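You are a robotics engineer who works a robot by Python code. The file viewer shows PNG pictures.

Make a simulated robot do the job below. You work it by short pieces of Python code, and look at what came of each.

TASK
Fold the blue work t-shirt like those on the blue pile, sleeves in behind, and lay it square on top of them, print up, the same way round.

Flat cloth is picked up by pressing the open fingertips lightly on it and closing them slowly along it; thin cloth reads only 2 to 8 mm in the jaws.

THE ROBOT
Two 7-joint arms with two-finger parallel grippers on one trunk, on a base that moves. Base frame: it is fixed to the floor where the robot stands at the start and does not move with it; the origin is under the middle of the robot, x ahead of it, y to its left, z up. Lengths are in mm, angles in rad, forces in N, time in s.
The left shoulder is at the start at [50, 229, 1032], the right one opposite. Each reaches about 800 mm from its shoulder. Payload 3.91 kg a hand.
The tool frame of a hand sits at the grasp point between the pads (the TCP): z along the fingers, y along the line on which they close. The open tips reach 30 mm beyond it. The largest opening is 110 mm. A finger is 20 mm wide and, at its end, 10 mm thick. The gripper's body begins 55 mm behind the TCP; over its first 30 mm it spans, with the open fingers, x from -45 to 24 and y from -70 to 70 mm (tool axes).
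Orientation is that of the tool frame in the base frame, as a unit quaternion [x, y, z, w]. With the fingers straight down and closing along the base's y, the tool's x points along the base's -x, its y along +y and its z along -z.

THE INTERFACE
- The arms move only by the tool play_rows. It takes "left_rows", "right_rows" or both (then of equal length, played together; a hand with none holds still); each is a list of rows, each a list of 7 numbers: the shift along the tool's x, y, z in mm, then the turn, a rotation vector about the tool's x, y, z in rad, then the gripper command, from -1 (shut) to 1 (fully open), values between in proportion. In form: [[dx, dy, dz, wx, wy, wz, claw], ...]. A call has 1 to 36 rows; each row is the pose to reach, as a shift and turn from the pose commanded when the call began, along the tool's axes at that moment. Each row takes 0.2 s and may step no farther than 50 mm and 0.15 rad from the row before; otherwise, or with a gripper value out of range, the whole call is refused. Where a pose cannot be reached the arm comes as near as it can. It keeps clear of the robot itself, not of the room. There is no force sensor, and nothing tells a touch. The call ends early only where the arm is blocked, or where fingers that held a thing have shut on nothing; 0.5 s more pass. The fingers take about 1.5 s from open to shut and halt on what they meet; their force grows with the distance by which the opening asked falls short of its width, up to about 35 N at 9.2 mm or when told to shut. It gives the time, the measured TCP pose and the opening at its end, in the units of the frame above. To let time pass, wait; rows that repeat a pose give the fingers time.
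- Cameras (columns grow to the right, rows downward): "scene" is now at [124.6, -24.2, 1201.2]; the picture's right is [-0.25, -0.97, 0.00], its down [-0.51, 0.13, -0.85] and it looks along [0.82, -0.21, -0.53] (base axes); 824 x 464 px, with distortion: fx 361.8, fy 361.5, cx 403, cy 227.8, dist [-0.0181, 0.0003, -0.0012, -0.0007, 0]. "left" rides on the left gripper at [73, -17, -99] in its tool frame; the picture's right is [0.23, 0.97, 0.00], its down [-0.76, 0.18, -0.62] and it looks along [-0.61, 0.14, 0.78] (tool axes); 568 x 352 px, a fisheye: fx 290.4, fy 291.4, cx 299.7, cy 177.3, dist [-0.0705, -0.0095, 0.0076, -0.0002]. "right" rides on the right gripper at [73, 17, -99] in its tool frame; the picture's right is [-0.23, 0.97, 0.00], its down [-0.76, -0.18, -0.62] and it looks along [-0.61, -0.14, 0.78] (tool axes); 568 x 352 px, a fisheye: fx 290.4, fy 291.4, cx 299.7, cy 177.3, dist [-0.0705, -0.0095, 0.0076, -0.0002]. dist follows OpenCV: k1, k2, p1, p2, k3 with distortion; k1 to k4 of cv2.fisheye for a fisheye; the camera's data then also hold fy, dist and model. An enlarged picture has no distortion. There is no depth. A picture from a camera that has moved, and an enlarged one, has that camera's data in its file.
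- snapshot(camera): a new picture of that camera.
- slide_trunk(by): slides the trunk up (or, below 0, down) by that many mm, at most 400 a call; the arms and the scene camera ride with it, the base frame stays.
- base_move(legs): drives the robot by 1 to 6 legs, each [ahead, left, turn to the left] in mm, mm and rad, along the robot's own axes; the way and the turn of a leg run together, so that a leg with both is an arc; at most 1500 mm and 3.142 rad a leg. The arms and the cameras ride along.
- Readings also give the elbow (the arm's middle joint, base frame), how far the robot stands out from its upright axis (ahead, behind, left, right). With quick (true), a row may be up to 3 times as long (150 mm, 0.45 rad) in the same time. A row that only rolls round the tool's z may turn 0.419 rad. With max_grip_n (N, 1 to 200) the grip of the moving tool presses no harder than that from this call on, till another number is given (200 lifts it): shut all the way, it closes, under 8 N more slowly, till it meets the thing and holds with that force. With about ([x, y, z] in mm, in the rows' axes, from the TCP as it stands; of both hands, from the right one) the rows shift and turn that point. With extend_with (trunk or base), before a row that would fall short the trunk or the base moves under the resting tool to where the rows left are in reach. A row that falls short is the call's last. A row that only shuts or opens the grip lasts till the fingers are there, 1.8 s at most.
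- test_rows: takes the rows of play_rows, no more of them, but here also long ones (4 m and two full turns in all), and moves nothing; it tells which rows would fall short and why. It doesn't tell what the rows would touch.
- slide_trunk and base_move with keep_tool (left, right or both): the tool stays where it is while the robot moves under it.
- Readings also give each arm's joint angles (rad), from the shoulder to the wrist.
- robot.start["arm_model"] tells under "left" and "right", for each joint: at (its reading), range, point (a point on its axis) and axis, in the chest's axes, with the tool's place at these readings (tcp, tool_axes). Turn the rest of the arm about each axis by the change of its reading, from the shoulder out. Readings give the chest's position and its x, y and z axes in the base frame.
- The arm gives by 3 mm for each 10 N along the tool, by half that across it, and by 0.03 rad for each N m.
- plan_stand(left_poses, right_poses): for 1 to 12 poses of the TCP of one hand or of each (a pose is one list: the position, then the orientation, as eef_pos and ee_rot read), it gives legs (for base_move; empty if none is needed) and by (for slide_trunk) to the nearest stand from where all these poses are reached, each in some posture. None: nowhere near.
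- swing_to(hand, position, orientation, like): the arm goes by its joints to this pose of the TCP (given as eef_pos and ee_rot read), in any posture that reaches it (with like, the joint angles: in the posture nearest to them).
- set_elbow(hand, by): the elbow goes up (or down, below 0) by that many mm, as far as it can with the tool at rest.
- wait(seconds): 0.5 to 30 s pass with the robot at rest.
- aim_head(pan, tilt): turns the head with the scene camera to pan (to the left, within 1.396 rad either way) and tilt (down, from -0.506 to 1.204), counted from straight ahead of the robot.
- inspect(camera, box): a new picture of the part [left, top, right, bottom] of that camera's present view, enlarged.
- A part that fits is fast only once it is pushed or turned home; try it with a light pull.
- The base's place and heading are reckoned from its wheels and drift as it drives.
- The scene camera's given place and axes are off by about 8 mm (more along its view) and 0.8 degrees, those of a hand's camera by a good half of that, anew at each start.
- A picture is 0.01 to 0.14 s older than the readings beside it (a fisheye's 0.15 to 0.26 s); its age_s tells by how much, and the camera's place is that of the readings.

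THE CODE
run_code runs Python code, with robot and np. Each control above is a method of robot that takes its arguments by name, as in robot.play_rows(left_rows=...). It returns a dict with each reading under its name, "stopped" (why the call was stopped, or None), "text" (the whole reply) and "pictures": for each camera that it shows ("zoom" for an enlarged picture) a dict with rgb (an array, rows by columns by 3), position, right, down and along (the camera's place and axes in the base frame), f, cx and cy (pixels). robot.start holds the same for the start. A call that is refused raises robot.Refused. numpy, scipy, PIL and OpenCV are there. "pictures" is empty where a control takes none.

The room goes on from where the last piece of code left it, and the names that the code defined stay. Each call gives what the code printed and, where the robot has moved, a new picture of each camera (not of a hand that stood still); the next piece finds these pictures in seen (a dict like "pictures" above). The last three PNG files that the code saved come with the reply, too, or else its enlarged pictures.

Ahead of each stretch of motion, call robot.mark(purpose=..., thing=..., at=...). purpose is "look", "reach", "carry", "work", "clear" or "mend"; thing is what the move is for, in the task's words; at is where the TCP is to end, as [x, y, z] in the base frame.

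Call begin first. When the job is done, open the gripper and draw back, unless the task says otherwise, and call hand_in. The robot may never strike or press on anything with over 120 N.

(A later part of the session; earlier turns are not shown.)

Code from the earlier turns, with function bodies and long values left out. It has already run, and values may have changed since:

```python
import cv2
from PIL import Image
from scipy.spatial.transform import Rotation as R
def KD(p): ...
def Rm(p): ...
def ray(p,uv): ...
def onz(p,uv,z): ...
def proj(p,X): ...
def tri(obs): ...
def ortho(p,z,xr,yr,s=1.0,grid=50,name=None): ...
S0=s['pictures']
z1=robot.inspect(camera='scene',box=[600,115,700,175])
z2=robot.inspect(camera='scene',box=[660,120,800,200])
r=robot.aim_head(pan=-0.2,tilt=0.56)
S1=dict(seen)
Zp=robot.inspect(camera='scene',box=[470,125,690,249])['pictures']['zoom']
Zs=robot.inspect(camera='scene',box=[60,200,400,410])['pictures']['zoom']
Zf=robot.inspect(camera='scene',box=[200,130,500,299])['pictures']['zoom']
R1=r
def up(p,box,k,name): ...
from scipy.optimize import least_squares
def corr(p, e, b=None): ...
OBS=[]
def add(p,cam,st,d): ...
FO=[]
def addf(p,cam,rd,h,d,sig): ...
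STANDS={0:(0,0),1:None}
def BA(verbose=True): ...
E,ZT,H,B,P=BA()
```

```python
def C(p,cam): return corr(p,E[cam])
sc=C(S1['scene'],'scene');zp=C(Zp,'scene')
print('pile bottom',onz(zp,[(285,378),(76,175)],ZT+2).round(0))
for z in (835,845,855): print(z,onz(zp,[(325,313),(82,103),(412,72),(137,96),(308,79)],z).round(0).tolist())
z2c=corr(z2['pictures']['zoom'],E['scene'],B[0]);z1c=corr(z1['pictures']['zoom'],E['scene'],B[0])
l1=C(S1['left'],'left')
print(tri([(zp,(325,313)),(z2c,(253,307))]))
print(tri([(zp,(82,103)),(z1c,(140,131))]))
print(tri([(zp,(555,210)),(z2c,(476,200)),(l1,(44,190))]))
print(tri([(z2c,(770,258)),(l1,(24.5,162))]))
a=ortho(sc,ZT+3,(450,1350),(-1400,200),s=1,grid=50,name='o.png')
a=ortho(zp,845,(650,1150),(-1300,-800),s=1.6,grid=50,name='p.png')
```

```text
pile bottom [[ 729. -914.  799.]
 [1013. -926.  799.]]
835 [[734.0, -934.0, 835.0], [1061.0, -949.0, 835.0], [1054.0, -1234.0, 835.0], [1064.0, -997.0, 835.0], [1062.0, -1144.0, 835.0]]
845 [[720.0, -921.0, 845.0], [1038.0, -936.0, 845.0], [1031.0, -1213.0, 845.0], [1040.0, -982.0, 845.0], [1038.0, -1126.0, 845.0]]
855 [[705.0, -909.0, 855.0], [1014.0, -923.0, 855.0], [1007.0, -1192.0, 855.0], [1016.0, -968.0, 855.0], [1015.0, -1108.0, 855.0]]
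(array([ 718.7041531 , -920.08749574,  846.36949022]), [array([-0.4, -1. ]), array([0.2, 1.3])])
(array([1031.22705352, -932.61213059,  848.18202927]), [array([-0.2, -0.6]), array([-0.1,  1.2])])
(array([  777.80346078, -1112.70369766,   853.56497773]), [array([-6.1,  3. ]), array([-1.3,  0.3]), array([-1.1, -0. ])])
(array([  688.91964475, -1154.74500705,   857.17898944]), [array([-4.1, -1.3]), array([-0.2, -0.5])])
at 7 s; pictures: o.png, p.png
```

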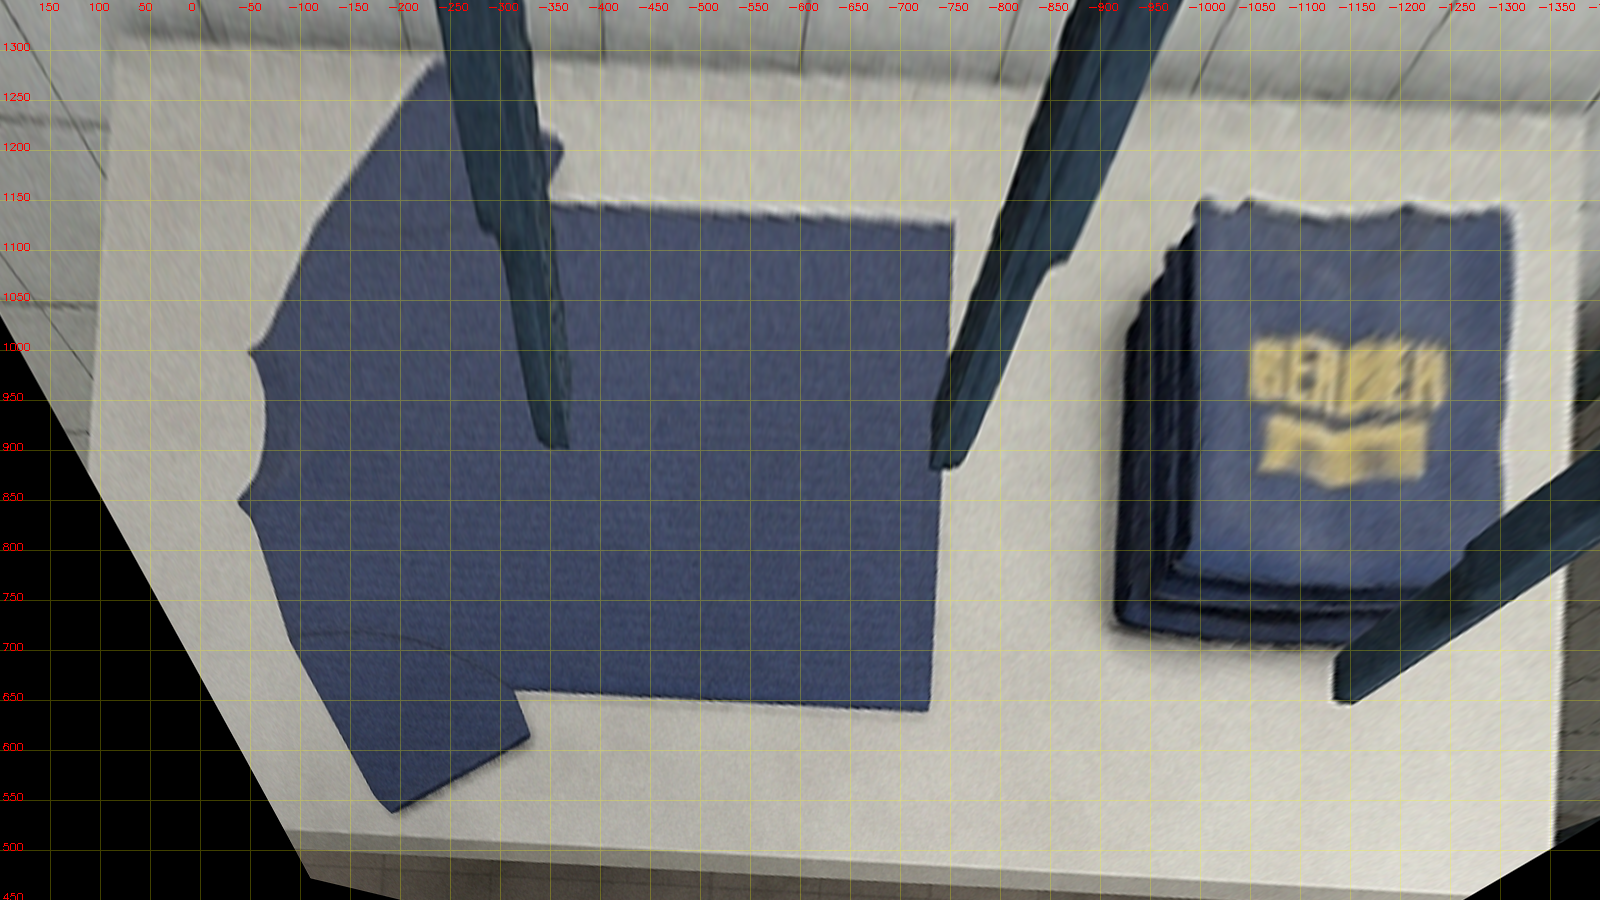

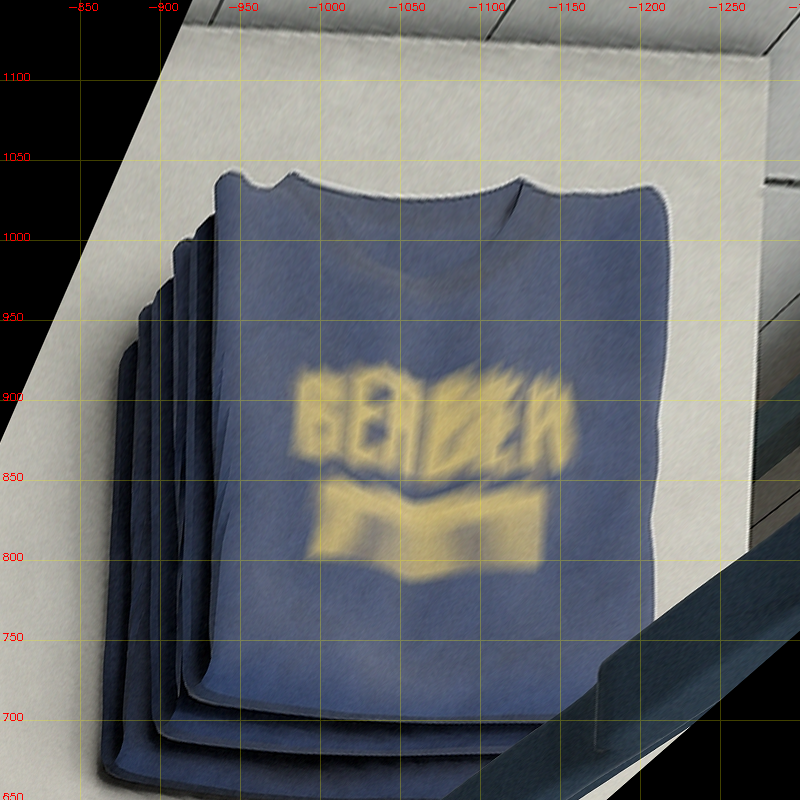

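```python
from scipy.spatial.transform import Slerp
from scipy.interpolate import PchipInterpolator, CubicSpline
HD=-0.060
U=np.array([np.cos(HD),np.sin(HD),0]);V=np.array([-np.sin(HD),np.cos(HD),0]);Z=np.array([0,0,1.])
O=np.array([881.7,-740.7,0])
def W(u,v,z): return O+u*U+v*V+z*Z
def uv_(X): X=np.array(X,float)-O; return np.stack([X@U,X@V,X@Z],-1)
def ori(tilt,yaw=0.,side=0.):
    # camera on the far side; tilt>0: fingers point ahead (deg)
    M=np.array([[1,0,0],[0,-1,0],[0,0,-1.]]).T
    return R.from_rotvec([0,0,HD+np.radians(yaw)])*R.from_rotvec([0,-np.radians(tilt),0])*R.from_rotvec([np.radians(side),0,0])*R.from_matrix(M)
def claw(g): return float(np.clip(g/55-1,-1,1))
CMD={};GR={'left':1.,'right':1.}
def sync(r,hs=('left','right')):
    global LAST; LAST=r
    for h in hs: CMD[h]=(np.array(r[h+'_eef_pos']),R.from_quat(r[h+'_ee_rot']))
sync(r)
def rows_of(h,path,start=None):
    p0,r0=start or CMD[h]
    return [list(map(float,r0.inv().apply(p-p0)))+list(map(float,(r0.inv()*q).as_rotvec()))+[float(g)] for p,q,g in path]
def show(r):
    print('t',r['clock'],'stopped',r['stopped'])
    for h in('left','right'):
        p=np.array(r[h+'_eef_pos']);q=R.from_quat(r[h+'_ee_rot'])
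        print(h,'uvz',uv_(p).round(1),'err',(uv_(p)-uv_(CMD[h][0])).round(1),'rot err',(q*CMD[h][1].inv()).as_rotvec().round(3),'gap',r[h+'_finger_gap'],'j',r[h+'_joint angles'],'elbow',uv_(r[h+'_elbow']).round(0))
def play(L=None,Rr=None,**kw):
    global LAST
    n=len(L or Rr)
    for i in range(0,n,36):
        a={}
        if L: a['left_rows']=rows_of('left',L[i:i+36])
        if Rr: a['right_rows']=rows_of('right',Rr[i:i+36])
        r=robot.play_rows(**a,**kw);LAST=r
        for h,pp in(('left',L),('right',Rr)):
            if pp: e=pp[i:i+36][-1];CMD[h]=(e[0],e[1]);GR[h]=e[2]
        if r['stopped']: print(r['text']);break
    show(r);return r
def test(L=None,Rr=None):
    a={}
    if L: a['left_rows']=rows_of('left',L)
    if Rr: a['right_rows']=rows_of('right',Rr)
    t=robot.test_rows(**a);print(t['text']);return t
def ease(n,a=0.25):
    t=np.linspace(0,1,401);v=np.minimum(1,np.minimum(t,1-t)/a+.08);s_=np.r_[0,np.cumsum((v[1:]+v[:-1])/2)];s_/=s_[-1]
    return np.interp(np.arange(1,n+1)/n,t,s_)
def curve(way,n,ts=None,a=0.25):
    # way: list of (pos,rot,claw), first is the start
    P_=np.array([w[0] for w in way])
    if ts is None:
        d=[max(np.linalg.norm(way[i+1][0]-way[i][0]),300*(way[i+1][1]*way[i][1].inv()).magnitude(),1) for i in range(len(way)-1)];ts=np.r_[0,np.cumsum(d)]
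    ts=np.array(ts,float)/ts[-1];s_=np.clip(ease(n,a),0,1)
    ps=PchipInterpolator(ts,P_)(s_);qs=Slerp(ts,R.concatenate([w[1] for w in way]))(s_);gs=np.interp(s_,ts,[w[2] for w in way])
    return [(ps[i],qs[i],gs[i]) for i in range(n)]
def cur(h): return (CMD[h][0],CMD[h][1],GR[h])
def tcp_for(c,q):
    # TCP that puts the fingertips' lowest edge at c
    M=q.as_matrix();sx=-np.clip(M[2,0]/0.1,-1,1)
    return np.array(c)-M@np.array([9*sx,0,30])
def pose(u,v,z,tilt,g,yaw=0.,side=0.):
    q=ori(tilt,yaw,side);return (tcp_for(W(u,v,z),q),q,g)
print(ori(30).as_matrix().round(2))
print(uv_([69.1,-438.5,0]),{k:uv_(v).round(0).tolist() for k,v in P.items()})
def approach(dz=0):
    out={}
    for h,(u,v),yw in(('left',(-343,517),-90),('right',(-230,36),90)):
        e=pose(u,v,ZT+70+dz,30,claw(46));c=cur(h)
        mid=((c[0]+e[0])/2+[0,0,15],ori(10,yw),claw(78))
        out[h]=[c,mid,e]
    return out
for dz in(0,-150):
    w=approach(dz)
    ex={'left':[pose(-343,517,ZT+dz,30,0),pose(-450,517,ZT+dz+30,20,0),pose(-560,517,ZT+dz+30,10,0)],'right':[pose(-230,36,ZT+dz,30,0),pose(-340,58,ZT+dz+30,20,0),pose(-447,58,ZT+dz+30,10,0)]}
    t=test(curve(w['left'],24)+ex['left'],curve(w['right'],24)+ex['right'])
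print(t.keys())
```

```text
[[ 0.86 -0.06  0.5 ]
 [-0.05 -1.   -0.03]
 [ 0.5   0.   -0.87]]
[-829.25888151  252.9294515     0.        ] {'arm': [-246.0, 412.0, 800.0], 'hF': [242.0, 1.0, 800.0], 'hN': [-242.0, -1.0, 800.0], 'nF': [76.0, 699.0, 800.0], 'nN': [-76.0, 700.0, 800.0], 'sLow': [-291.0, 394.0, 800.0], 'sTip': [-376.0, 528.0, 800.0], 'tBL': [385.0, 859.0, 797.0], 'tFL': [-394.0, 856.0, 797.0], 'tFR': [-393.0, -633.0, 797.0]}
left hand would fall short: row 27 (row 27: joint 4 at its end (1 is at the shoulder); short by 54.0 mm and 0.122 rad; the last pose is in reach with the trunk moved by -150.0 mm; with extend_with the robot looks for a place from which the rows are in reach)
right hand would fall short: row 26, 27 (row 26: joint 1, 2 at its end (1 is at the shoulder); short by 49.0 mm and 2.845 rad; another posture of the arm reaches the last pose; with extend_with the robot looks for a place from which the rows are in reach)
right hand would fall short: row 21, 22, 23, 24, 25, 26, 27 (row 21: joint 1, 2 at its end (1 is at the shoulder); short by 7.0 mm and 0.035 rad; another posture of the arm reaches the last pose; with extend_with the robot looks for a place from which the rows are in reach)
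dict_keys(['stopped', 'text', 'right hand would fall short', 'pictures'])
at 7 s; pictures: scene
```

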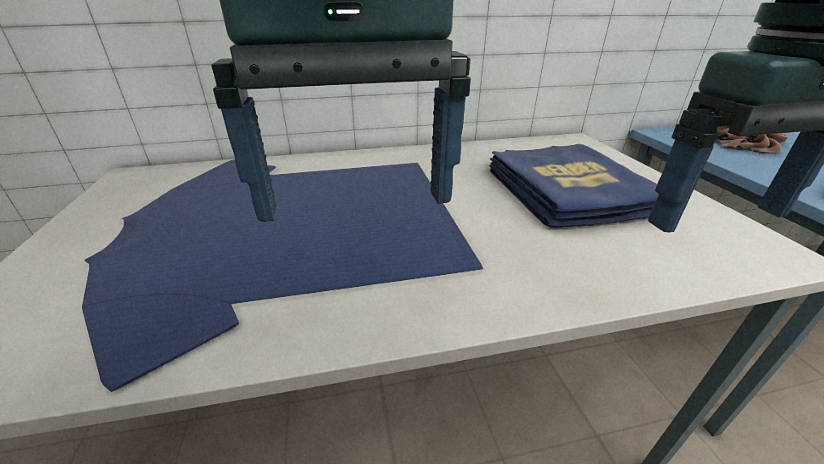

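```python
AM=robot.start['arm_model']
def rotm(a,t):
    K=np.array([[0,-a[2],a[1]],[a[2],0,-a[0]],[-a[1],a[0],0]]);return np.eye(3)+np.sin(t)*K+(1-np.cos(t))*K@K
ARM={h:dict(at=np.array(m['at']),rg=np.array(m['range']),pt=np.array(m['point']),ax=np.array(m['axis'])/np.linalg.norm(m['axis'],axis=1)[:,None],tcp=np.array(m['tcp']),M=R.from_matrix(np.array(m['tool_axes']).T).as_matrix()) for h,m in AM.items()}
def fk(h,q):
    m=ARM[h];Q=np.eye(3);t=np.zeros(3);pts=[];axs=[]
    for i in range(7):
        p=m['pt'][i];pts.append(Q@p+t);axs.append(Q@m['ax'][i])
        Ri=rotm(m['ax'][i],q[i]-m['at'][i]);t=t+Q@(p-Ri@p);Q=Q@Ri
    return Q@m['tcp']+t,Q@m['M'],np.array(pts),np.array(axs)
def chest(r=None,d=(0,0,0),yaw=0):
    r=r or LAST;A=np.array(r['chest axes']).T
    return np.array(r['chest position'])+A@np.array(d,float),A@rotm([0,0,1],yaw)
def ik(h,p,q,q0,ch,wl=1.0,it=60):
    c,A=ch;pt=A.T@(p-c);Mt=A.T@q.as_matrix();rg=ARM[h]['rg'];x=np.array(q0,float);mid=rg.mean(1);hr=(rg[:,1]-rg[:,0])/2
    for k in range(it):
        T,M,pts,axs=fk(h,x);e=np.r_[(pt-T)/300,R.from_matrix(Mt@M.T).as_rotvec()]
        J=np.vstack([np.cross(axs,T-pts).T/300,axs.T]);Ji=J.T@np.linalg.inv(J@J.T+1e-3*np.eye(6))
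        g=-((x-mid)/hr)**5/hr*0.3*wl*(k<it-12)
        dx=Ji@e+(np.eye(7)-Ji@J)@g;dx*=min(1,.3/np.abs(dx).max()) if np.abs(dx).max()>0 else 1
        x=np.clip(x+dx,rg[:,0],rg[:,1])
    T,M,pts,axs=fk(h,x)
    return x,np.linalg.norm(pt-T),R.from_matrix(Mt@M.T).magnitude(),pts[3],np.minimum(x-rg[:,0],rg[:,1]-x).min()
for h in('left','right'):
    print(h,'zero',fk(h,np.zeros(7))[0].round(0),fk(h,np.zeros(7))[1].round(2).tolist(),fk(h,np.zeros(7))[3].round(2).tolist())
rng=np.random.default_rng(0)
for h,e in(('left',pose(-343,517,ZT+70,30,0)),('right',pose(-230,36,ZT+70,30,0))):
    sols=[]
    for k in range(40):
        rg=ARM[h]['rg'];x,ep,er,el,mg=ik(h,e[0],e[1],rng.uniform(rg[:,0],rg[:,1]),chest(d=(0,0,150)),it=120)
        if ep<2 and er<.02 and not any(np.abs(x-y).max()<.4 for y in sols): sols.append(x);print(h,x.round(2),el.round(0),round(mg,2))
```

```text
left zero [  50.  229. -800.] [[-1.0, -0.0, -0.0], [-0.0, 1.0, -0.0], [0.0, -0.0, -1.0]] [[0.0, -1.0, 0.0], [1.0, 0.0, -0.0], [0.0, -0.0, 1.0], [0.0, -1.0, 0.0], [0.0, 0.0, 1.0], [-0.0, -1.0, 0.0], [0.0, 0.0, 1.0]]
right zero [  50. -229. -800.] [[-1.0, -0.0, -0.0], [-0.0, 1.0, 0.0], [0.0, 0.0, -1.0]] [[0.0, -1.0, 0.0], [-1.0, 0.0, 0.0], [-0.0, 0.0, -1.0], [-0.0, -1.0, -0.0], [-0.0, 0.0, -1.0], [0.0, -1.0, -0.0], [-0.0, 0.0, -1.0]]
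left [ 1.26  1.1  -1.62  2.04  0.81 -1.09 -1.99] [201. 496. -49.] 0.47
left [ 0.84  1.06 -1.11  2.04  0.75 -1.24 -2.16] [ 181.  490. -106.] 0.47
left [-1.1   2.34  0.52  2.04 -2.32  0.69  1.62] [256. 445.  86.] 0.06
left [ 0.79  1.04 -1.05  2.04 -2.4   1.26  0.96] [ 179.  488. -114.] 0.46
left [ 1.22  1.1  -1.57  2.04 -2.34  1.1   1.13] [199. 496. -55.] 0.47
left [ 0.34 -0.39  0.41  2.04  2.86  1.7  -0.53] [ 163.  119. -268.] 0.0
left [-1.08  2.36  0.49  2.04  0.82 -0.67 -1.49] [258. 441.  91.] 0.07
left [ 0.26 -0.18  0.24  2.04 -0.11 -1.74  2.84] [ 149.  179. -290.] 0.16
right [ 0.57 -0.28  0.25  1.57  2.86  1.54 -0.24] [ 227. -149. -242.] 0.0
right [ 1.34  0.74 -1.62  1.57 -2.19  1.05  1.01] [ 286. -423.  -56.] 0.67
right [ 1.27  0.74 -1.52  1.57  0.92 -1.09 -2.16] [ 282. -423.  -71.] 0.84
right [ 0.55 -0.22  0.19  1.57 -0.22 -1.56  2.96] [ 226. -165. -248.] 0.04
at 7 s; pictures: none, as the robot has not moved
```

```python
tg={'left':pose(-343-25,517,ZT+85,30,1),'right':pose(-230-25,36,ZT+85,30,1)}
like={'left':[1.22,1.1,-1.57,2.04,-2.34,1.1,1.13],'right':[1.34,0.74,-1.62,1.57,-2.19,1.05,1.01]}
for h in tg:
    x=ik(h,tg[h][0],tg[h][1],like[h],chest());print(x)
    q0=np.array(LAST[h+'_joint angles'])
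    print([ (fk(h,q0+(x[0]-q0)*t)[0]+[0,0,1032]).round(0).tolist() for t in np.linspace(0,1,7)])
    like[h]=x[0]
for h,th in(('left','near sleeve of the blue t-shirt'),('right','near hem corner of the blue t-shirt')):
    robot.mark(purpose='reach',thing=th,at=tg[h][0].tolist())
    r=robot.swing_to(hand=h,position=tg[h][0].tolist(),orientation=tg[h][1].as_quat().tolist(),like=like[h].tolist())
    CMD[h]=tg[h][:2];LAST=r
    show(r)
    if r['stopped']: break
print(r['text'])
```

```text
(array([ 1.62612163,  1.18949638, -1.46748048,  2.20552007, -1.90923009,
        1.40834416,  1.03489615]), np.float64(3.639754730461873e-13), 1.1493478237784688e-15, array([183.53981731, 509.36342011,   9.4365623 ]), np.float64(0.30774992928882483))
[[352.0, -32.0, 1103.0], [395.0, 15.0, 1077.0], [428.0, 64.0, 1045.0], [451.0, 115.0, 1010.0], [463.0, 167.0, 974.0], [462.0, 217.0, 941.0], [451.0, 265.0, 913.0]]
(array([ 1.69954032,  0.8253732 , -1.59907045,  1.75131853, -1.89951825,
        1.31098191,  0.97282046]), np.float64(2.5579538487363607e-13), 2.0108764951574845e-16, array([ 273.23415532, -443.19674626,   28.39316666]), np.float64(0.6961480868652228))
[[336.0, -344.0, 1070.0], [347.0, -414.0, 1033.0], [373.0, -439.0, 975.0], [419.0, -413.0, 922.0], [474.0, -351.0, 893.0], [524.0, -277.0, 891.0], [564.0, -215.0, 913.0]]
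t 10.6 stopped None
left uvz [-375.4  517.5  912.1] err [-0.2  0.5 -0.7] rot err [-0.001 -0.     0.002] gap 110.0 j [1.684, 1.194, -1.534, 2.204, -1.899, 1.386, 1.04] elbow [-645.  761. 1047.]
right uvz [-490.4  -92.7 1069.4] err [-0.   0.1  0. ] rot err [0. 0. 0.] gap 110.0 j [-0.07, 2.115, 0.51, 1.913, -0.899, 1.731, -2.581] elbow [-747. -237. 1199.]
t 15.1 stopped None
left uvz [-375.3  517.1  912.6] err [-0.1  0.1 -0.2] rot err [ 0.     0.002 -0.002] gap 110.0 j [1.66, 1.192, -1.504, 2.204, -1.902, 1.396, 1.037] elbow [-644.  760. 1045.]
right uvz [-262.2   36.   912.5] err [-0.   0.  -0.3] rot err [0.002 0.005 0.   ] gap 110.0 j [1.707, 0.822, -1.606, 1.747, -1.89, 1.309, 0.972] elbow [-552. -192. 1062.]
clock: 15.1
left_eef_pos: [538.1, -202.0, 912.6]
left_ee_rot: [0.966, -0.03, 0.258, 0.008]
left_finger_gap: 110.0
left_joint angles: [1.66, 1.192, -1.504, 2.204, -1.902, 1.396, 1.037]
left_elbow: [284.9, 57.0, 1045.1]
right_eef_pos: [622.1, -689.0, 912.5]
right_ee_rot: [0.966, -0.029, 0.256, 0.007]
right_finger_gap: 110.0
right_joint angles: [1.707, 0.822, -1.606, 1.747, -1.89, 1.309, 0.972]
right_elbow: [319.1, -899.0, 1061.9]
trunk travel left (down, up): [-252.0, 251.0]
robot x, y, heading: [69.1, -438.5, -0.06]
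stands out: [590.0, 300.0, 570.0, 500.0]
chest position: [72.3, -440.0, 1031.9]
chest axes: [[0.9982, -0.0602, 0.0], [0.0602, 0.9982, 0.0], [0.0, 0.0, 1.0]]
head pan, tilt: [-0.199, 0.56]
at 15 s; pictures: scene, right, left
```

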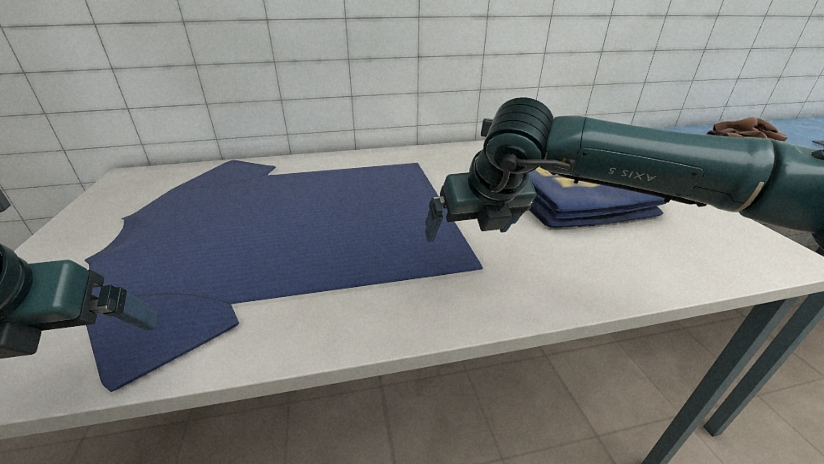

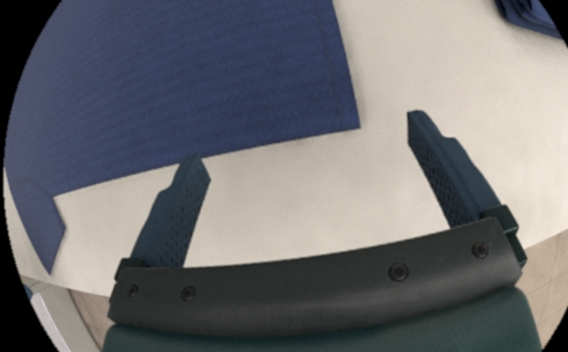

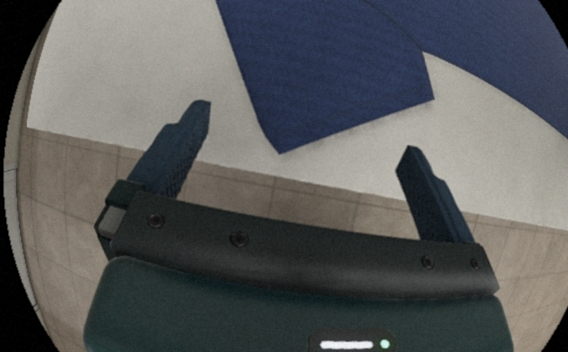

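```python
S2=dict(seen);R2=r
up(S2['left'],(0,0,568,240),3,'a.png')
up(S2['right'],(0,0,568,352),3,'b.png')
for h in('left','right'):
    print(h,{k:proj(C(S2[h],h),v)[0].round(1).tolist() for k,v in P.items()})
```

```text
left {'arm': [422.2, 45.8], 'hF': [553.7, -41.5], 'hN': [581.1, 145.7], 'nF': [235.4, -147.6], 'nN': [195.9, -103.7], 'sLow': [432.8, 93.4], 'sTip': [277.1, 151.0], 'tBL': [-10000.0, -10000.0], 'tFL': [22.1, 126.6], 'tFR': [613.8, 234.1]}
right {'arm': [55.5, 200.2], 'hF': [268.7, -151.9], 'hN': [356.6, 125.4], 'nF': [1.1, 78.5], 'nN': [-0.3, 139.9], 'sLow': [68.4, 229.3], 'sTip': [54.0, 277.0], 'tBL': [2.3, 12.3], 'tFL': [15.5, 272.2], 'tFR': [646.0, 176.0]}
at 15 s; pictures: a.png, b.png
```

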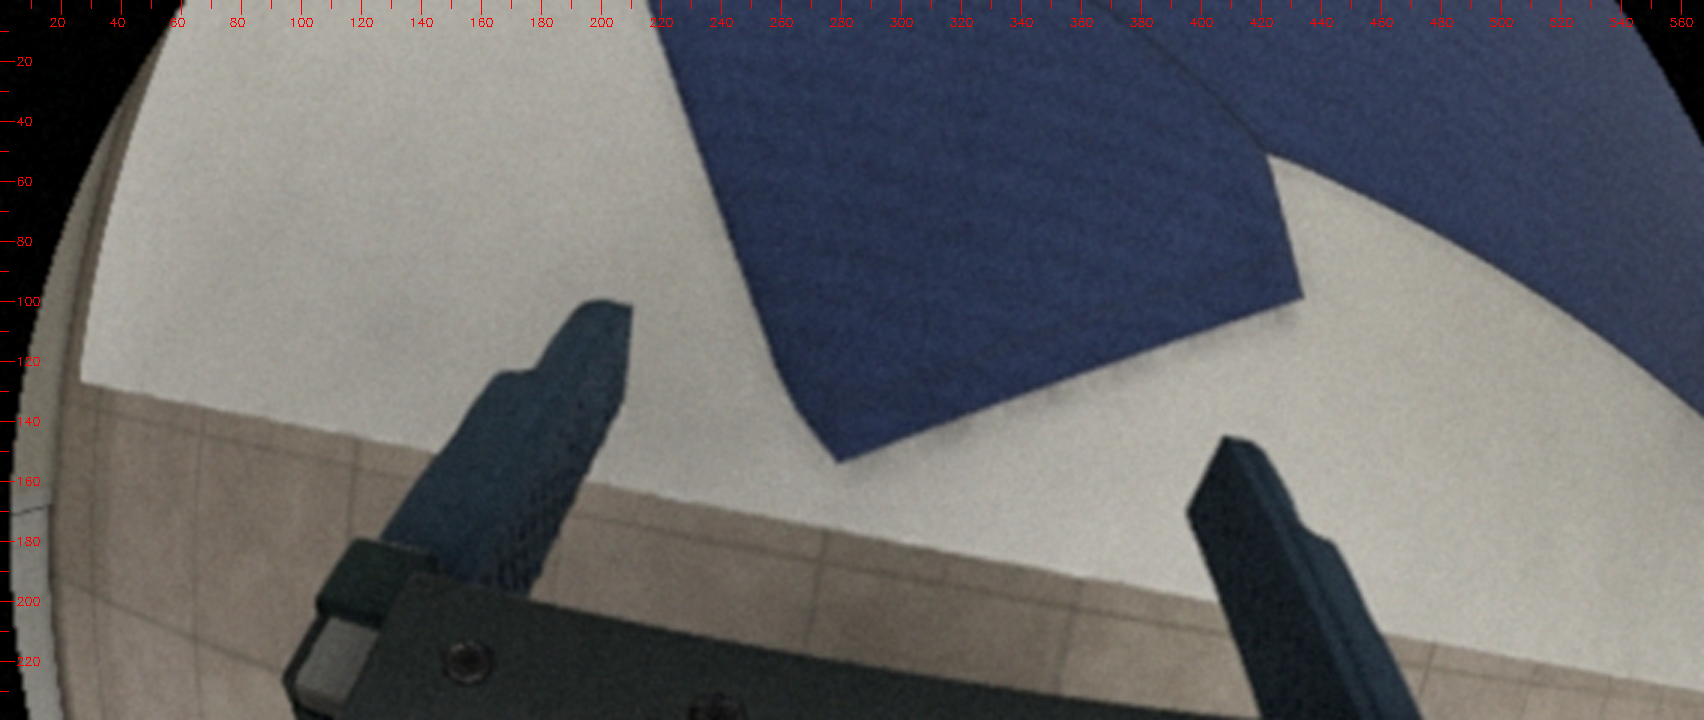

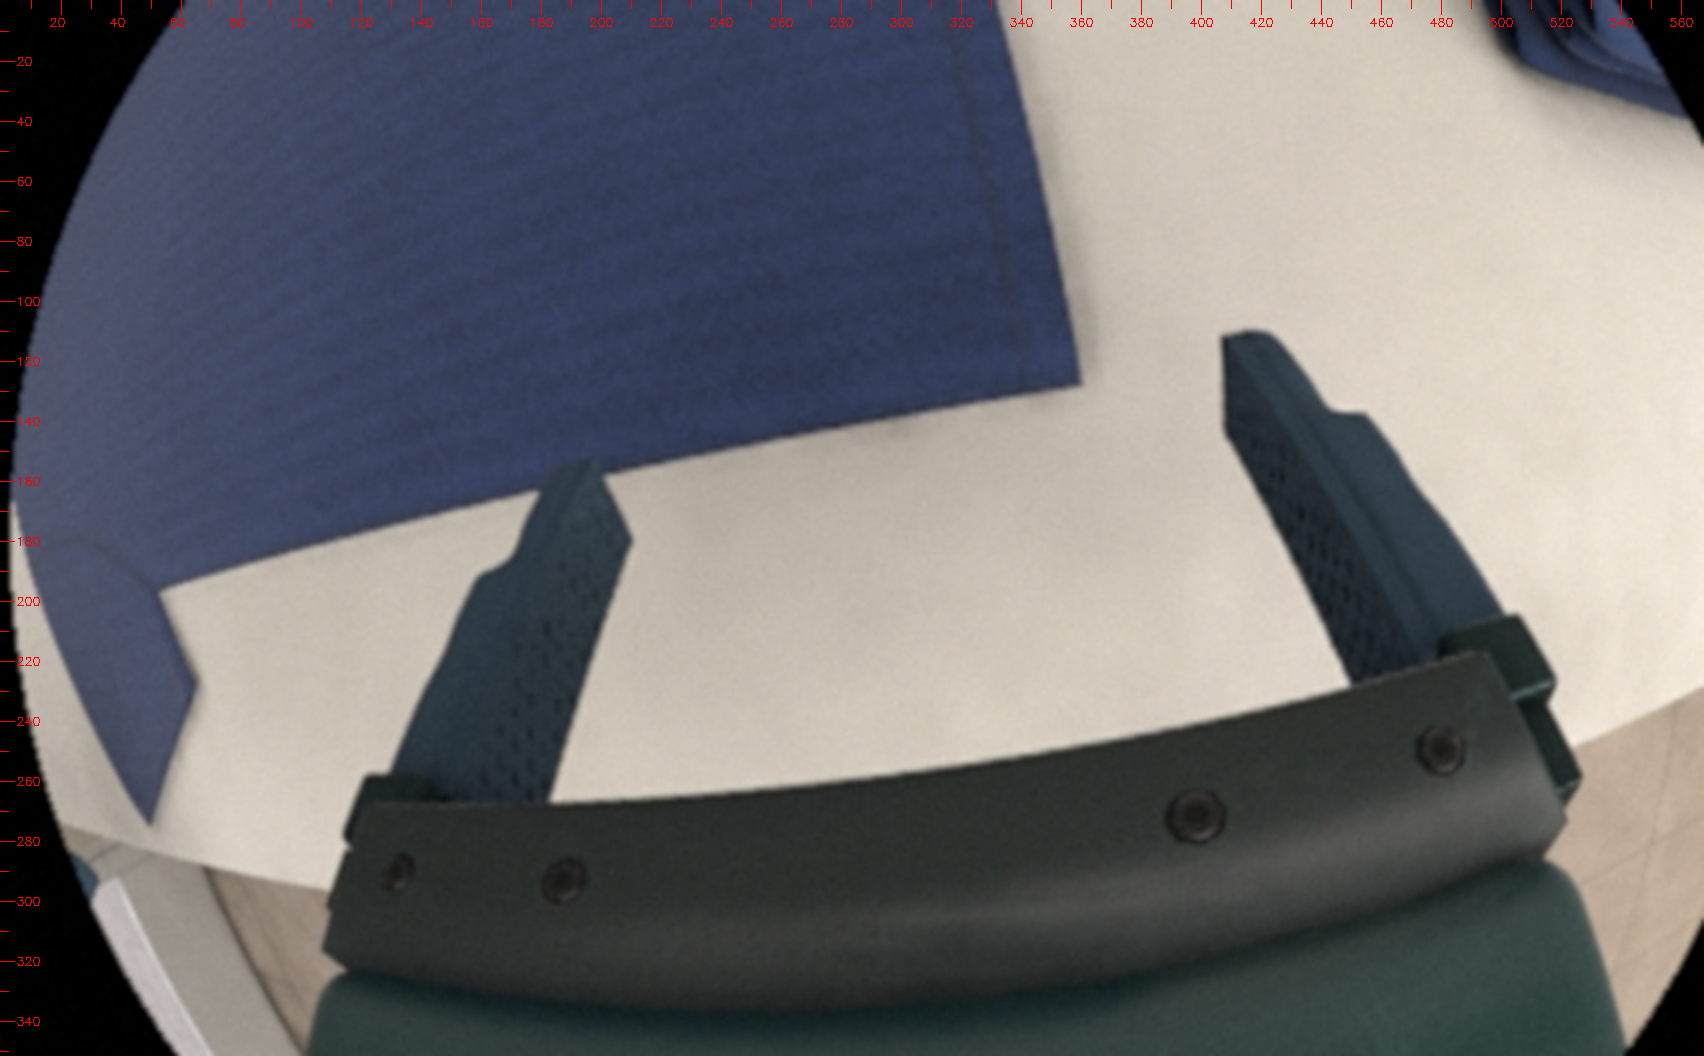

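```python
add(S2['left'],'left',1,dict(sTip=(278.5,154),sLow=(434,98.5),arm=(421.5,50.5),tFL=(26,126.5)))
add(S2['right'],'right',1,dict(hN=(360,127.5),arm=(52,196.5),sLow=(65.5,227.5),sTip=(49.5,275)))
add(S2['scene'],'scene',1,dict(fTip=(234,159.5),fLow=(275,166.5),fArm=(268.5,174)))
add(S0['scene'],'scene',0,dict(fTip=(378,139)))
E,ZT,H,B,P=BA()
print({k:uv_(v).round(0).tolist() for k,v in P.items()})
for h,pts in(('left',[(278.5,154),(434,98.5),(421.5,50.5),(258,122),(215,0)]),('right',[(360,127.5),(52,196.5),(200,157)])):
    print(h,uv_(onz(C(S2[h],h),pts,ZT+3-H[h][2])).round(0).tolist())
```

```text
scene 0 arm [-1.8  0.1]
scene 0 hF [-1.5 -0.2]
right 0 sLow [-1.7 -0.7]
right 1 arm [0.9 2.9]
right 1 sTip [2.1 1. ]
finger left (1, -1) [-0.   1.9]
finger right (1, -1) [-0.5 -2.2]
finger scene (-1, 1) [ 0.3 -5.1]
finger scene (-1, -1) [-3.8 -0.8]
finger scene (1, 1) [15.1  2.5]
finger scene (-1, 1) [31.5  3.2]
z 799.5495661008794 +- 3.784565129661399 finger [ 9.41391324 -0.36435904]
scene [ 0.6 -1.1  3.9] [ 0.64  0.01 -0.13]
left [-4.6  0.4 -4.9] [-0.37  0.13 -0.02]
right [ 0.1 -6.3  3. ] [0.25 0.06 0.74]
{'left': array([ 0.43773422, -0.81405447,  3.54080581]), 'right': array([-0.79077136,  1.05715097, -3.77991954])} {0: array([ 3.01283968e+00, -8.61110850e+00, -9.46937709e-04,  0.00000000e+00,
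        0.00000000e+00])}
arm [ 658.8 -316.1  802.5]
fArm [1145.8 -350.6  802.5]
fLow [1193.5 -365.8  802.5]
fTip [1280.4 -246.4  802.5]
hF [1114.7 -755.2  802.5]
hN [ 636.7 -727.2  802.5]
nF [993.6 -53.2 802.5]
nN [844.6 -42.9 802.5]
sLow [ 612.6 -332.4  802.5]
sTip [ 537.1 -193.6  802.5]
tBL [1307.3   83.9  799.5]
tFL [539.5 132.6 799.5]
tFR [  454.2 -1350.7   799.5]
{'arm': [-248.0, 411.0, 803.0], 'fArm': [240.0, 405.0, 803.0], 'fLow': [289.0, 393.0, 803.0], 'fTip': [368.0, 517.0, 803.0], 'hF': [233.0, -1.0, 803.0], 'hN': [-245.0, -1.0, 803.0], 'nF': [70.0, 693.0, 803.0], 'nN': [-79.0, 694.0, 803.0], 'sLow': [-293.0, 391.0, 803.0], 'sTip': [-377.0, 525.0, 803.0], 'tBL': [375.0, 849.0, 800.0], 'tFL': [-394.0, 851.0, 800.0], 'tFR': [-390.0, -635.0, 800.0]}
left [[-378.0, 526.0, 799.0], [-294.0, 391.0, 799.0], [-250.0, 412.0, 799.0], [-355.0, 548.0, 799.0], [-248.0, 613.0, 799.0]]
right [[-245.0, -2.0, 806.0], [-243.0, 411.0, 806.0], [-243.0, 133.0, 806.0]]
at 15 s; pictures: none, as the robot has not moved
```

```python
ZL=ZT-H['left'][2];ZR=ZT-H['right'][2];print(ZL,ZR)
def simpath(h,path,ch):
    q=np.array(LAST[h+'_joint angles']);out=[]
    for p,rq,g in path:
        q,ep,er,el,mg=ik(h,p,rq,q,ch,it=40);out.append((q.round(2).tolist(),round(ep),round(er,2),round(mg,2)))
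    return out
for dz in(-100,-130,-160):
    print(dz)
    L=[pose(-345,515,ZL+dz,30,0),pose(-450,515,ZL+dz+30,20,0),pose(-560,515,ZL+dz+30,10,0),pose(-480,515,ZL+dz+130,5,0),pose(-370,515,ZL+dz+190,0,0),pose(-260-135,515,ZL+dz+130,-10,0),pose(-163-135,515,ZL+dz+20,-25,0)]
    Rr=[pose(-232,34,ZR+dz,30,0),pose(-340,56,ZR+dz+30,20,0),pose(-447,56,ZR+dz+30,10,0),pose(-410,56,ZR+dz+60,5,0),pose(-365,56,ZR+dz+85,0,0),pose(-320-135,56,ZR+dz+60,-10,0),pose(-276-135,56,ZR+dz+15,-25,0)]
    t=test(L,Rr)
for o in simpath('left',L,chest()):print(o)
for o in simpath('right',Rr,chest()):print(o)
```

```text
796.0087602914615 803.3294856431734
-100
left hand would fall short: row 3 (row 3: joint 4 at its end (1 is at the shoulder); short by 27.0 mm and 0.035 rad; another posture of the arm reaches the last pose; with extend_with the robot looks for a place from which the rows are in reach)
-130
left hand would fall short: row 3 (row 3: joint 4 at its end (1 is at the shoulder); short by 5.0 mm and 0.0 rad; another posture of the arm reaches the last pose; with extend_with the robot looks for a place from which the rows are in reach)
-160
every row is in reach
([1.06, 1.02, -1.62, 1.9, -2.53, 0.97, 1.22], 0, 0.0, np.float64(0.34))
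([1.0, 1.2, -1.54, 2.23, -2.39, 1.17, 1.2], 0, 0.0, np.float64(0.28))
([0.84, 1.34, -1.5, 2.47, -2.37, 1.26, 1.25], 0, 0.0, np.float64(0.05))
([1.25, 1.22, -1.4, 2.28, -1.81, 1.5, 1.06], 0, 0.0, np.float64(0.23))
([1.62, 0.97, -1.59, 1.81, -1.54, 1.58, 0.84], 0, 0.0, np.float64(0.42))
([1.58, 0.95, -1.73, 1.78, -1.47, 1.54, 0.82], 0, 0.0, np.float64(0.47))
([1.34, 0.38, -1.78, 0.67, -1.35, 1.64, 0.27], 0, 0.0, np.float64(0.37))
([1.24, 0.69, -1.7, 1.45, -2.29, 0.9, 1.07], 0, 0.0, np.float64(0.58))
([1.26, 0.82, -1.67, 1.85, -2.2, 1.18, 1.18], 0, 0.0, np.float64(0.66))
([1.22, 0.93, -1.67, 2.12, -2.13, 1.31, 1.28], 0, 0.0, np.float64(0.39))
([1.34, 0.87, -1.65, 1.96, -1.89, 1.36, 1.14], 0, 0.0, np.float64(0.55))
([1.45, 0.78, -1.68, 1.75, -1.69, 1.4, 0.99], 0, 0.0, np.float64(0.61))
([1.4, 0.87, -1.73, 1.98, -1.63, 1.42, 1.11], 0, 0.0, np.float64(0.54))
([1.35, 0.63, -1.79, 1.46, -1.39, 1.51, 0.8], 0, 0.0, np.float64(0.5))
at 15 s; pictures: scene
```

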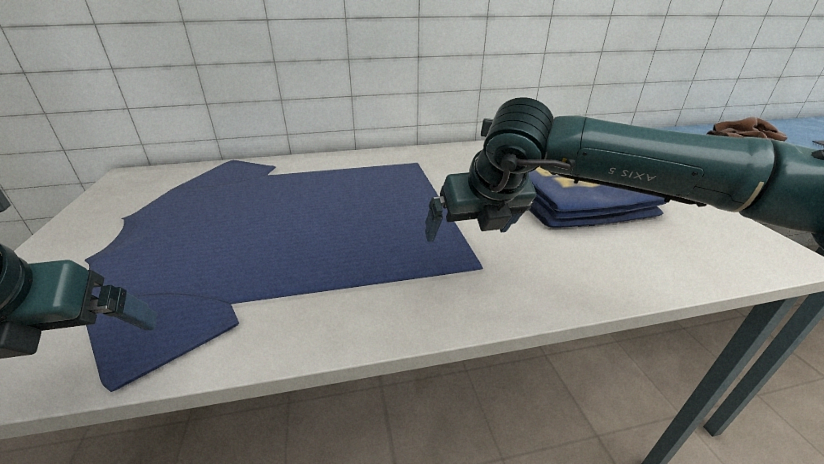

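```python
gl=pose(-346,514,ZL+1,30,claw(48));gr=pose(-233,33,ZR+1,30,claw(48))
robot.mark(purpose='reach',thing='near sleeve and hem corner of the blue t-shirt',at=gl[0].tolist())
r=robot.slide_trunk(by=110,keep_tool='both');show(r)
r=robot.aim_head(pan=0,tilt=0.75);sync(r)
L=curve([cur('left'),pose(-346,514,ZL+18,30,claw(48)),gl],10,ts=[0,6,10])
Rr=curve([cur('right'),pose(-233,33,ZR+18,30,claw(48)),gr],10,ts=[0,6,10])
r=play(L,Rr)
```

```text
t 17.4 stopped None
left uvz [-375.   517.1  912.2] err [ 0.2  0.1 -0.6] rot err [-0.002  0.004 -0.001] gap 110.0 j [1.44, 1.183, -1.662, 2.189, -2.21, 1.176, 1.148] elbow [-641.  759. 1123.]
right uvz [-262.4   36.5  911.6] err [-0.2  0.5 -1.2] rot err [-0.002  0.004 -0.001] gap 110.0 j [1.517, 0.81, -1.707, 1.737, -2.098, 1.124, 1.077] elbow [-548. -189. 1128.]
t 21.1 stopped None
left uvz [-352.9  514.1  829.8] err [0.3 0.1 2.3] rot err [-0.005 -0.009 -0.001] gap 47.3 j [1.257, 1.073, -1.709, 2.009, -2.412, 1.018, 1.215] elbow [-620.  743. 1089.]
right uvz [-240.3   33.   835.4] err [-0.1  0.   0.6] rot err [ 0.002 -0.003 -0.004] gap 48.5 j [1.367, 0.73, -1.73, 1.552, -2.203, 0.969, 1.073] elbow [-538. -170. 1090.]
at 21 s; pictures: scene, right, left
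```

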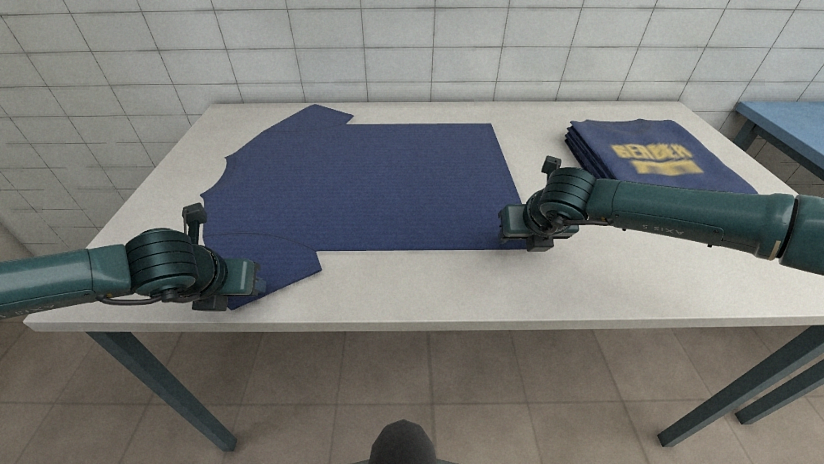

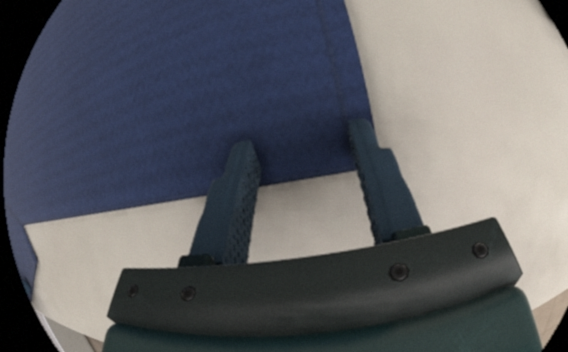

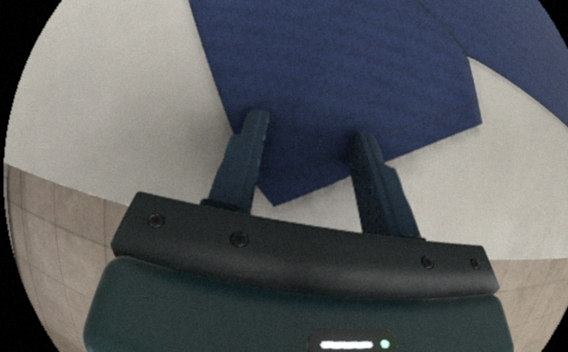

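```python
S3=dict(seen)
robot.mark(purpose='work',thing='pinch the near sleeve and hem corner',at=gl[0].tolist())
gs=[48,42,36,30,24,18,13,0,0,0,0]
L=[pose(-346,514,ZL+0.5,30,claw(g)) for g in gs]
Rr=[pose(-233,33+min(20,(48-g)/2),ZR-1.5,30,claw(g)) for g in gs]
r=play(L,Rr)
```

```text
t 23.4 stopped None
left uvz [-353.1  513.   829.9] err [ 0.1 -1.   2.9] rot err [ 0.003 -0.013 -0.005] gap 4.5 j [1.255, 1.07, -1.707, 2.012, -2.423, 1.026, 1.218] elbow [-618.  743. 1088.]
right uvz [-239.9   52.8  832.3] err [ 0.3 -0.2 -0. ] rot err [ 0.    -0.007 -0.004] gap 0.0 j [1.372, 0.682, -1.749, 1.543, -2.22, 0.979, 1.124] elbow [-529. -158. 1089.]
at 23 s; pictures: scene, right, left
```

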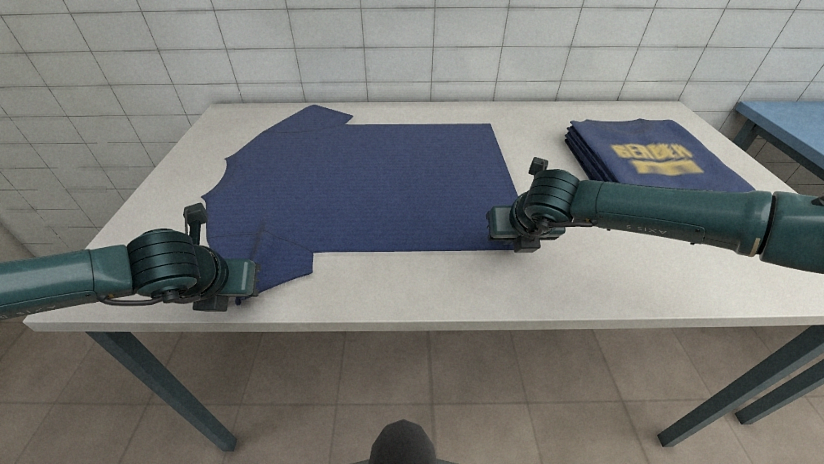

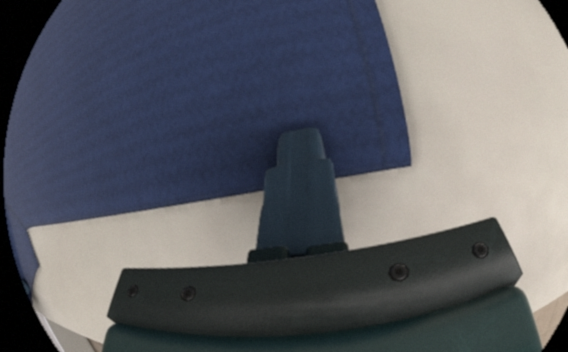

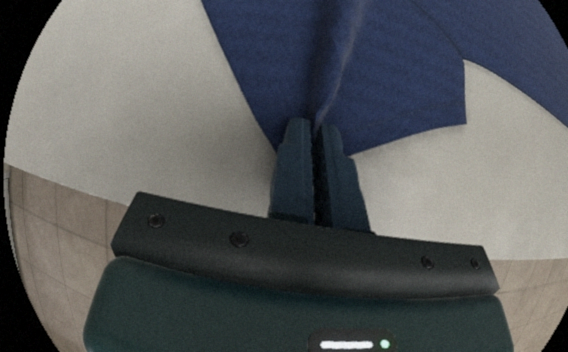

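```python
ZR=799.
robot.mark(purpose='mend',thing='near hem corner of the blue t-shirt',at=pose(-233,33,ZR-2.5,30,0)[0].tolist())
Rr=[pose(-233,49,803,30,claw(20)),pose(-233,42,803.5,30,claw(36)),pose(-233,35,803,30,claw(48)),pose(-233,33,802,30,claw(48)),pose(-233,33,799,30,claw(48)),pose(-233,33,ZR-2.5,30,claw(48))]
r=play(None,Rr)
```

```text
t 24.8 stopped None
left uvz [-353.3  513.   830. ] err [-0.1 -1.   3. ] rot err [ 0.003 -0.013 -0.005] gap 4.5 j [1.255, 1.07, -1.709, 2.011, -2.423, 1.026, 1.218] elbow [-618.  743. 1088.]
right uvz [-239.9   33.3  830.8] err [0.3 0.3 3.8] rot err [ 0.002 -0.011 -0.002] gap 47.5 j [1.365, 0.726, -1.745, 1.546, -2.218, 0.951, 1.089] elbow [-538. -169. 1089.]
at 25 s; pictures: scene, right
```

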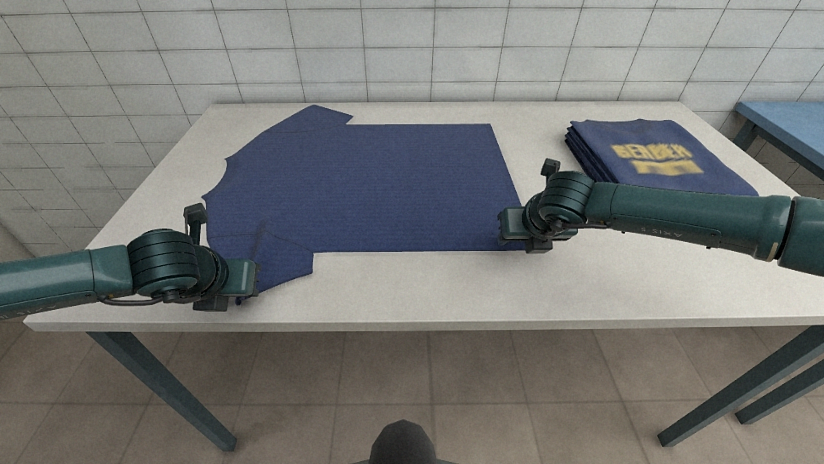

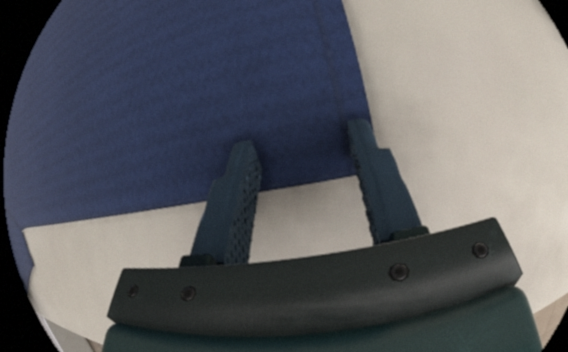

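```python
robot.mark(purpose='work',thing='pinch the near hem corner',at=pose(-233,53,ZR-2,30,0)[0].tolist())
Rr=[pose(-233,33+min(20,(48-g)/2),ZR-2,30,claw(g)) for g in gs[1:-1]]
r=play(None,Rr)
```

```text
t 26.7 stopped None
left uvz [-353.3  513.   829.9] err [-0.1 -1.   2.9] rot err [ 0.004 -0.013 -0.003] gap 4.5 j [1.255, 1.07, -1.709, 2.012, -2.423, 1.026, 1.218] elbow [-618.  743. 1088.]
right uvz [-239.4   52.6  831. ] err [ 0.8 -0.4  3.5] rot err [ 0.    -0.005 -0.004] gap 2.9 j [1.361, 0.679, -1.737, 1.536, -2.224, 0.983, 1.117] elbow [-529. -157. 1086.]
at 27 s; pictures: scene, right
```

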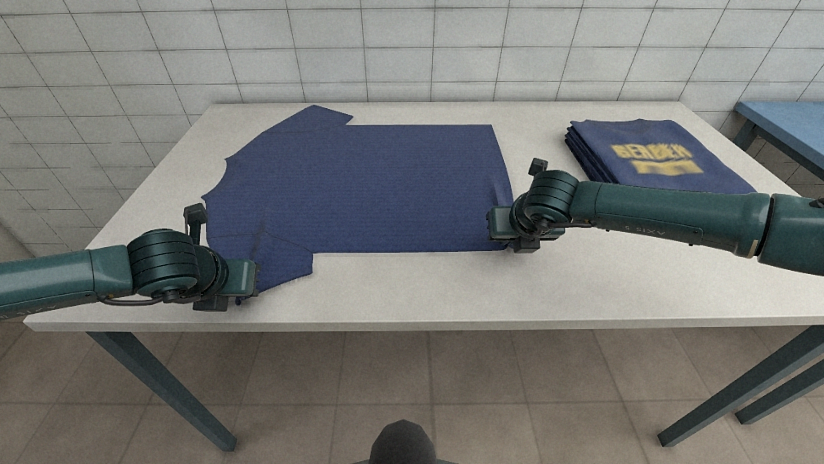

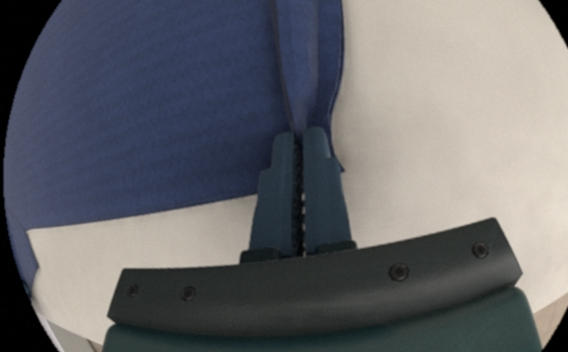

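```python
ZT=799.5
def drag(h,u,v):
    return curve([cur(h),pose(u-12,v,ZT+16,28,-1),pose(u-70,v,ZT+28,20,-1),pose(u-218,v,ZT+30,0,-1)],16,ts=[0,35,95,245])
L=drag('left',-346,514);Rr=drag('right',-233,53)
t=test(L,Rr)
if 'every row' in t['text']:
    robot.mark(purpose='work',thing='draw the blue t-shirt nearer',at=L[-1][0].tolist())
    r=play(L,Rr)
```

```text
every row is in reach
t 30.3 stopped None
left uvz [-564.1  514.1  859.5] err [-0.1  0.1  0. ] rot err [ 0.002  0.002 -0.002] gap 4.5 j [1.3, 1.346, -1.724, 2.487, -1.943, 1.372, 1.183] elbow [-692.  778. 1116.]
right uvz [-450.4   52.9  858.8] err [ 0.6 -0.1 -0.7] rot err [ 0.004 -0.    -0.002] gap 2.9 j [1.44, 0.925, -1.747, 2.093, -1.782, 1.367, 1.201] elbow [-576. -213. 1113.]
at 30 s; pictures: scene, right, left
```

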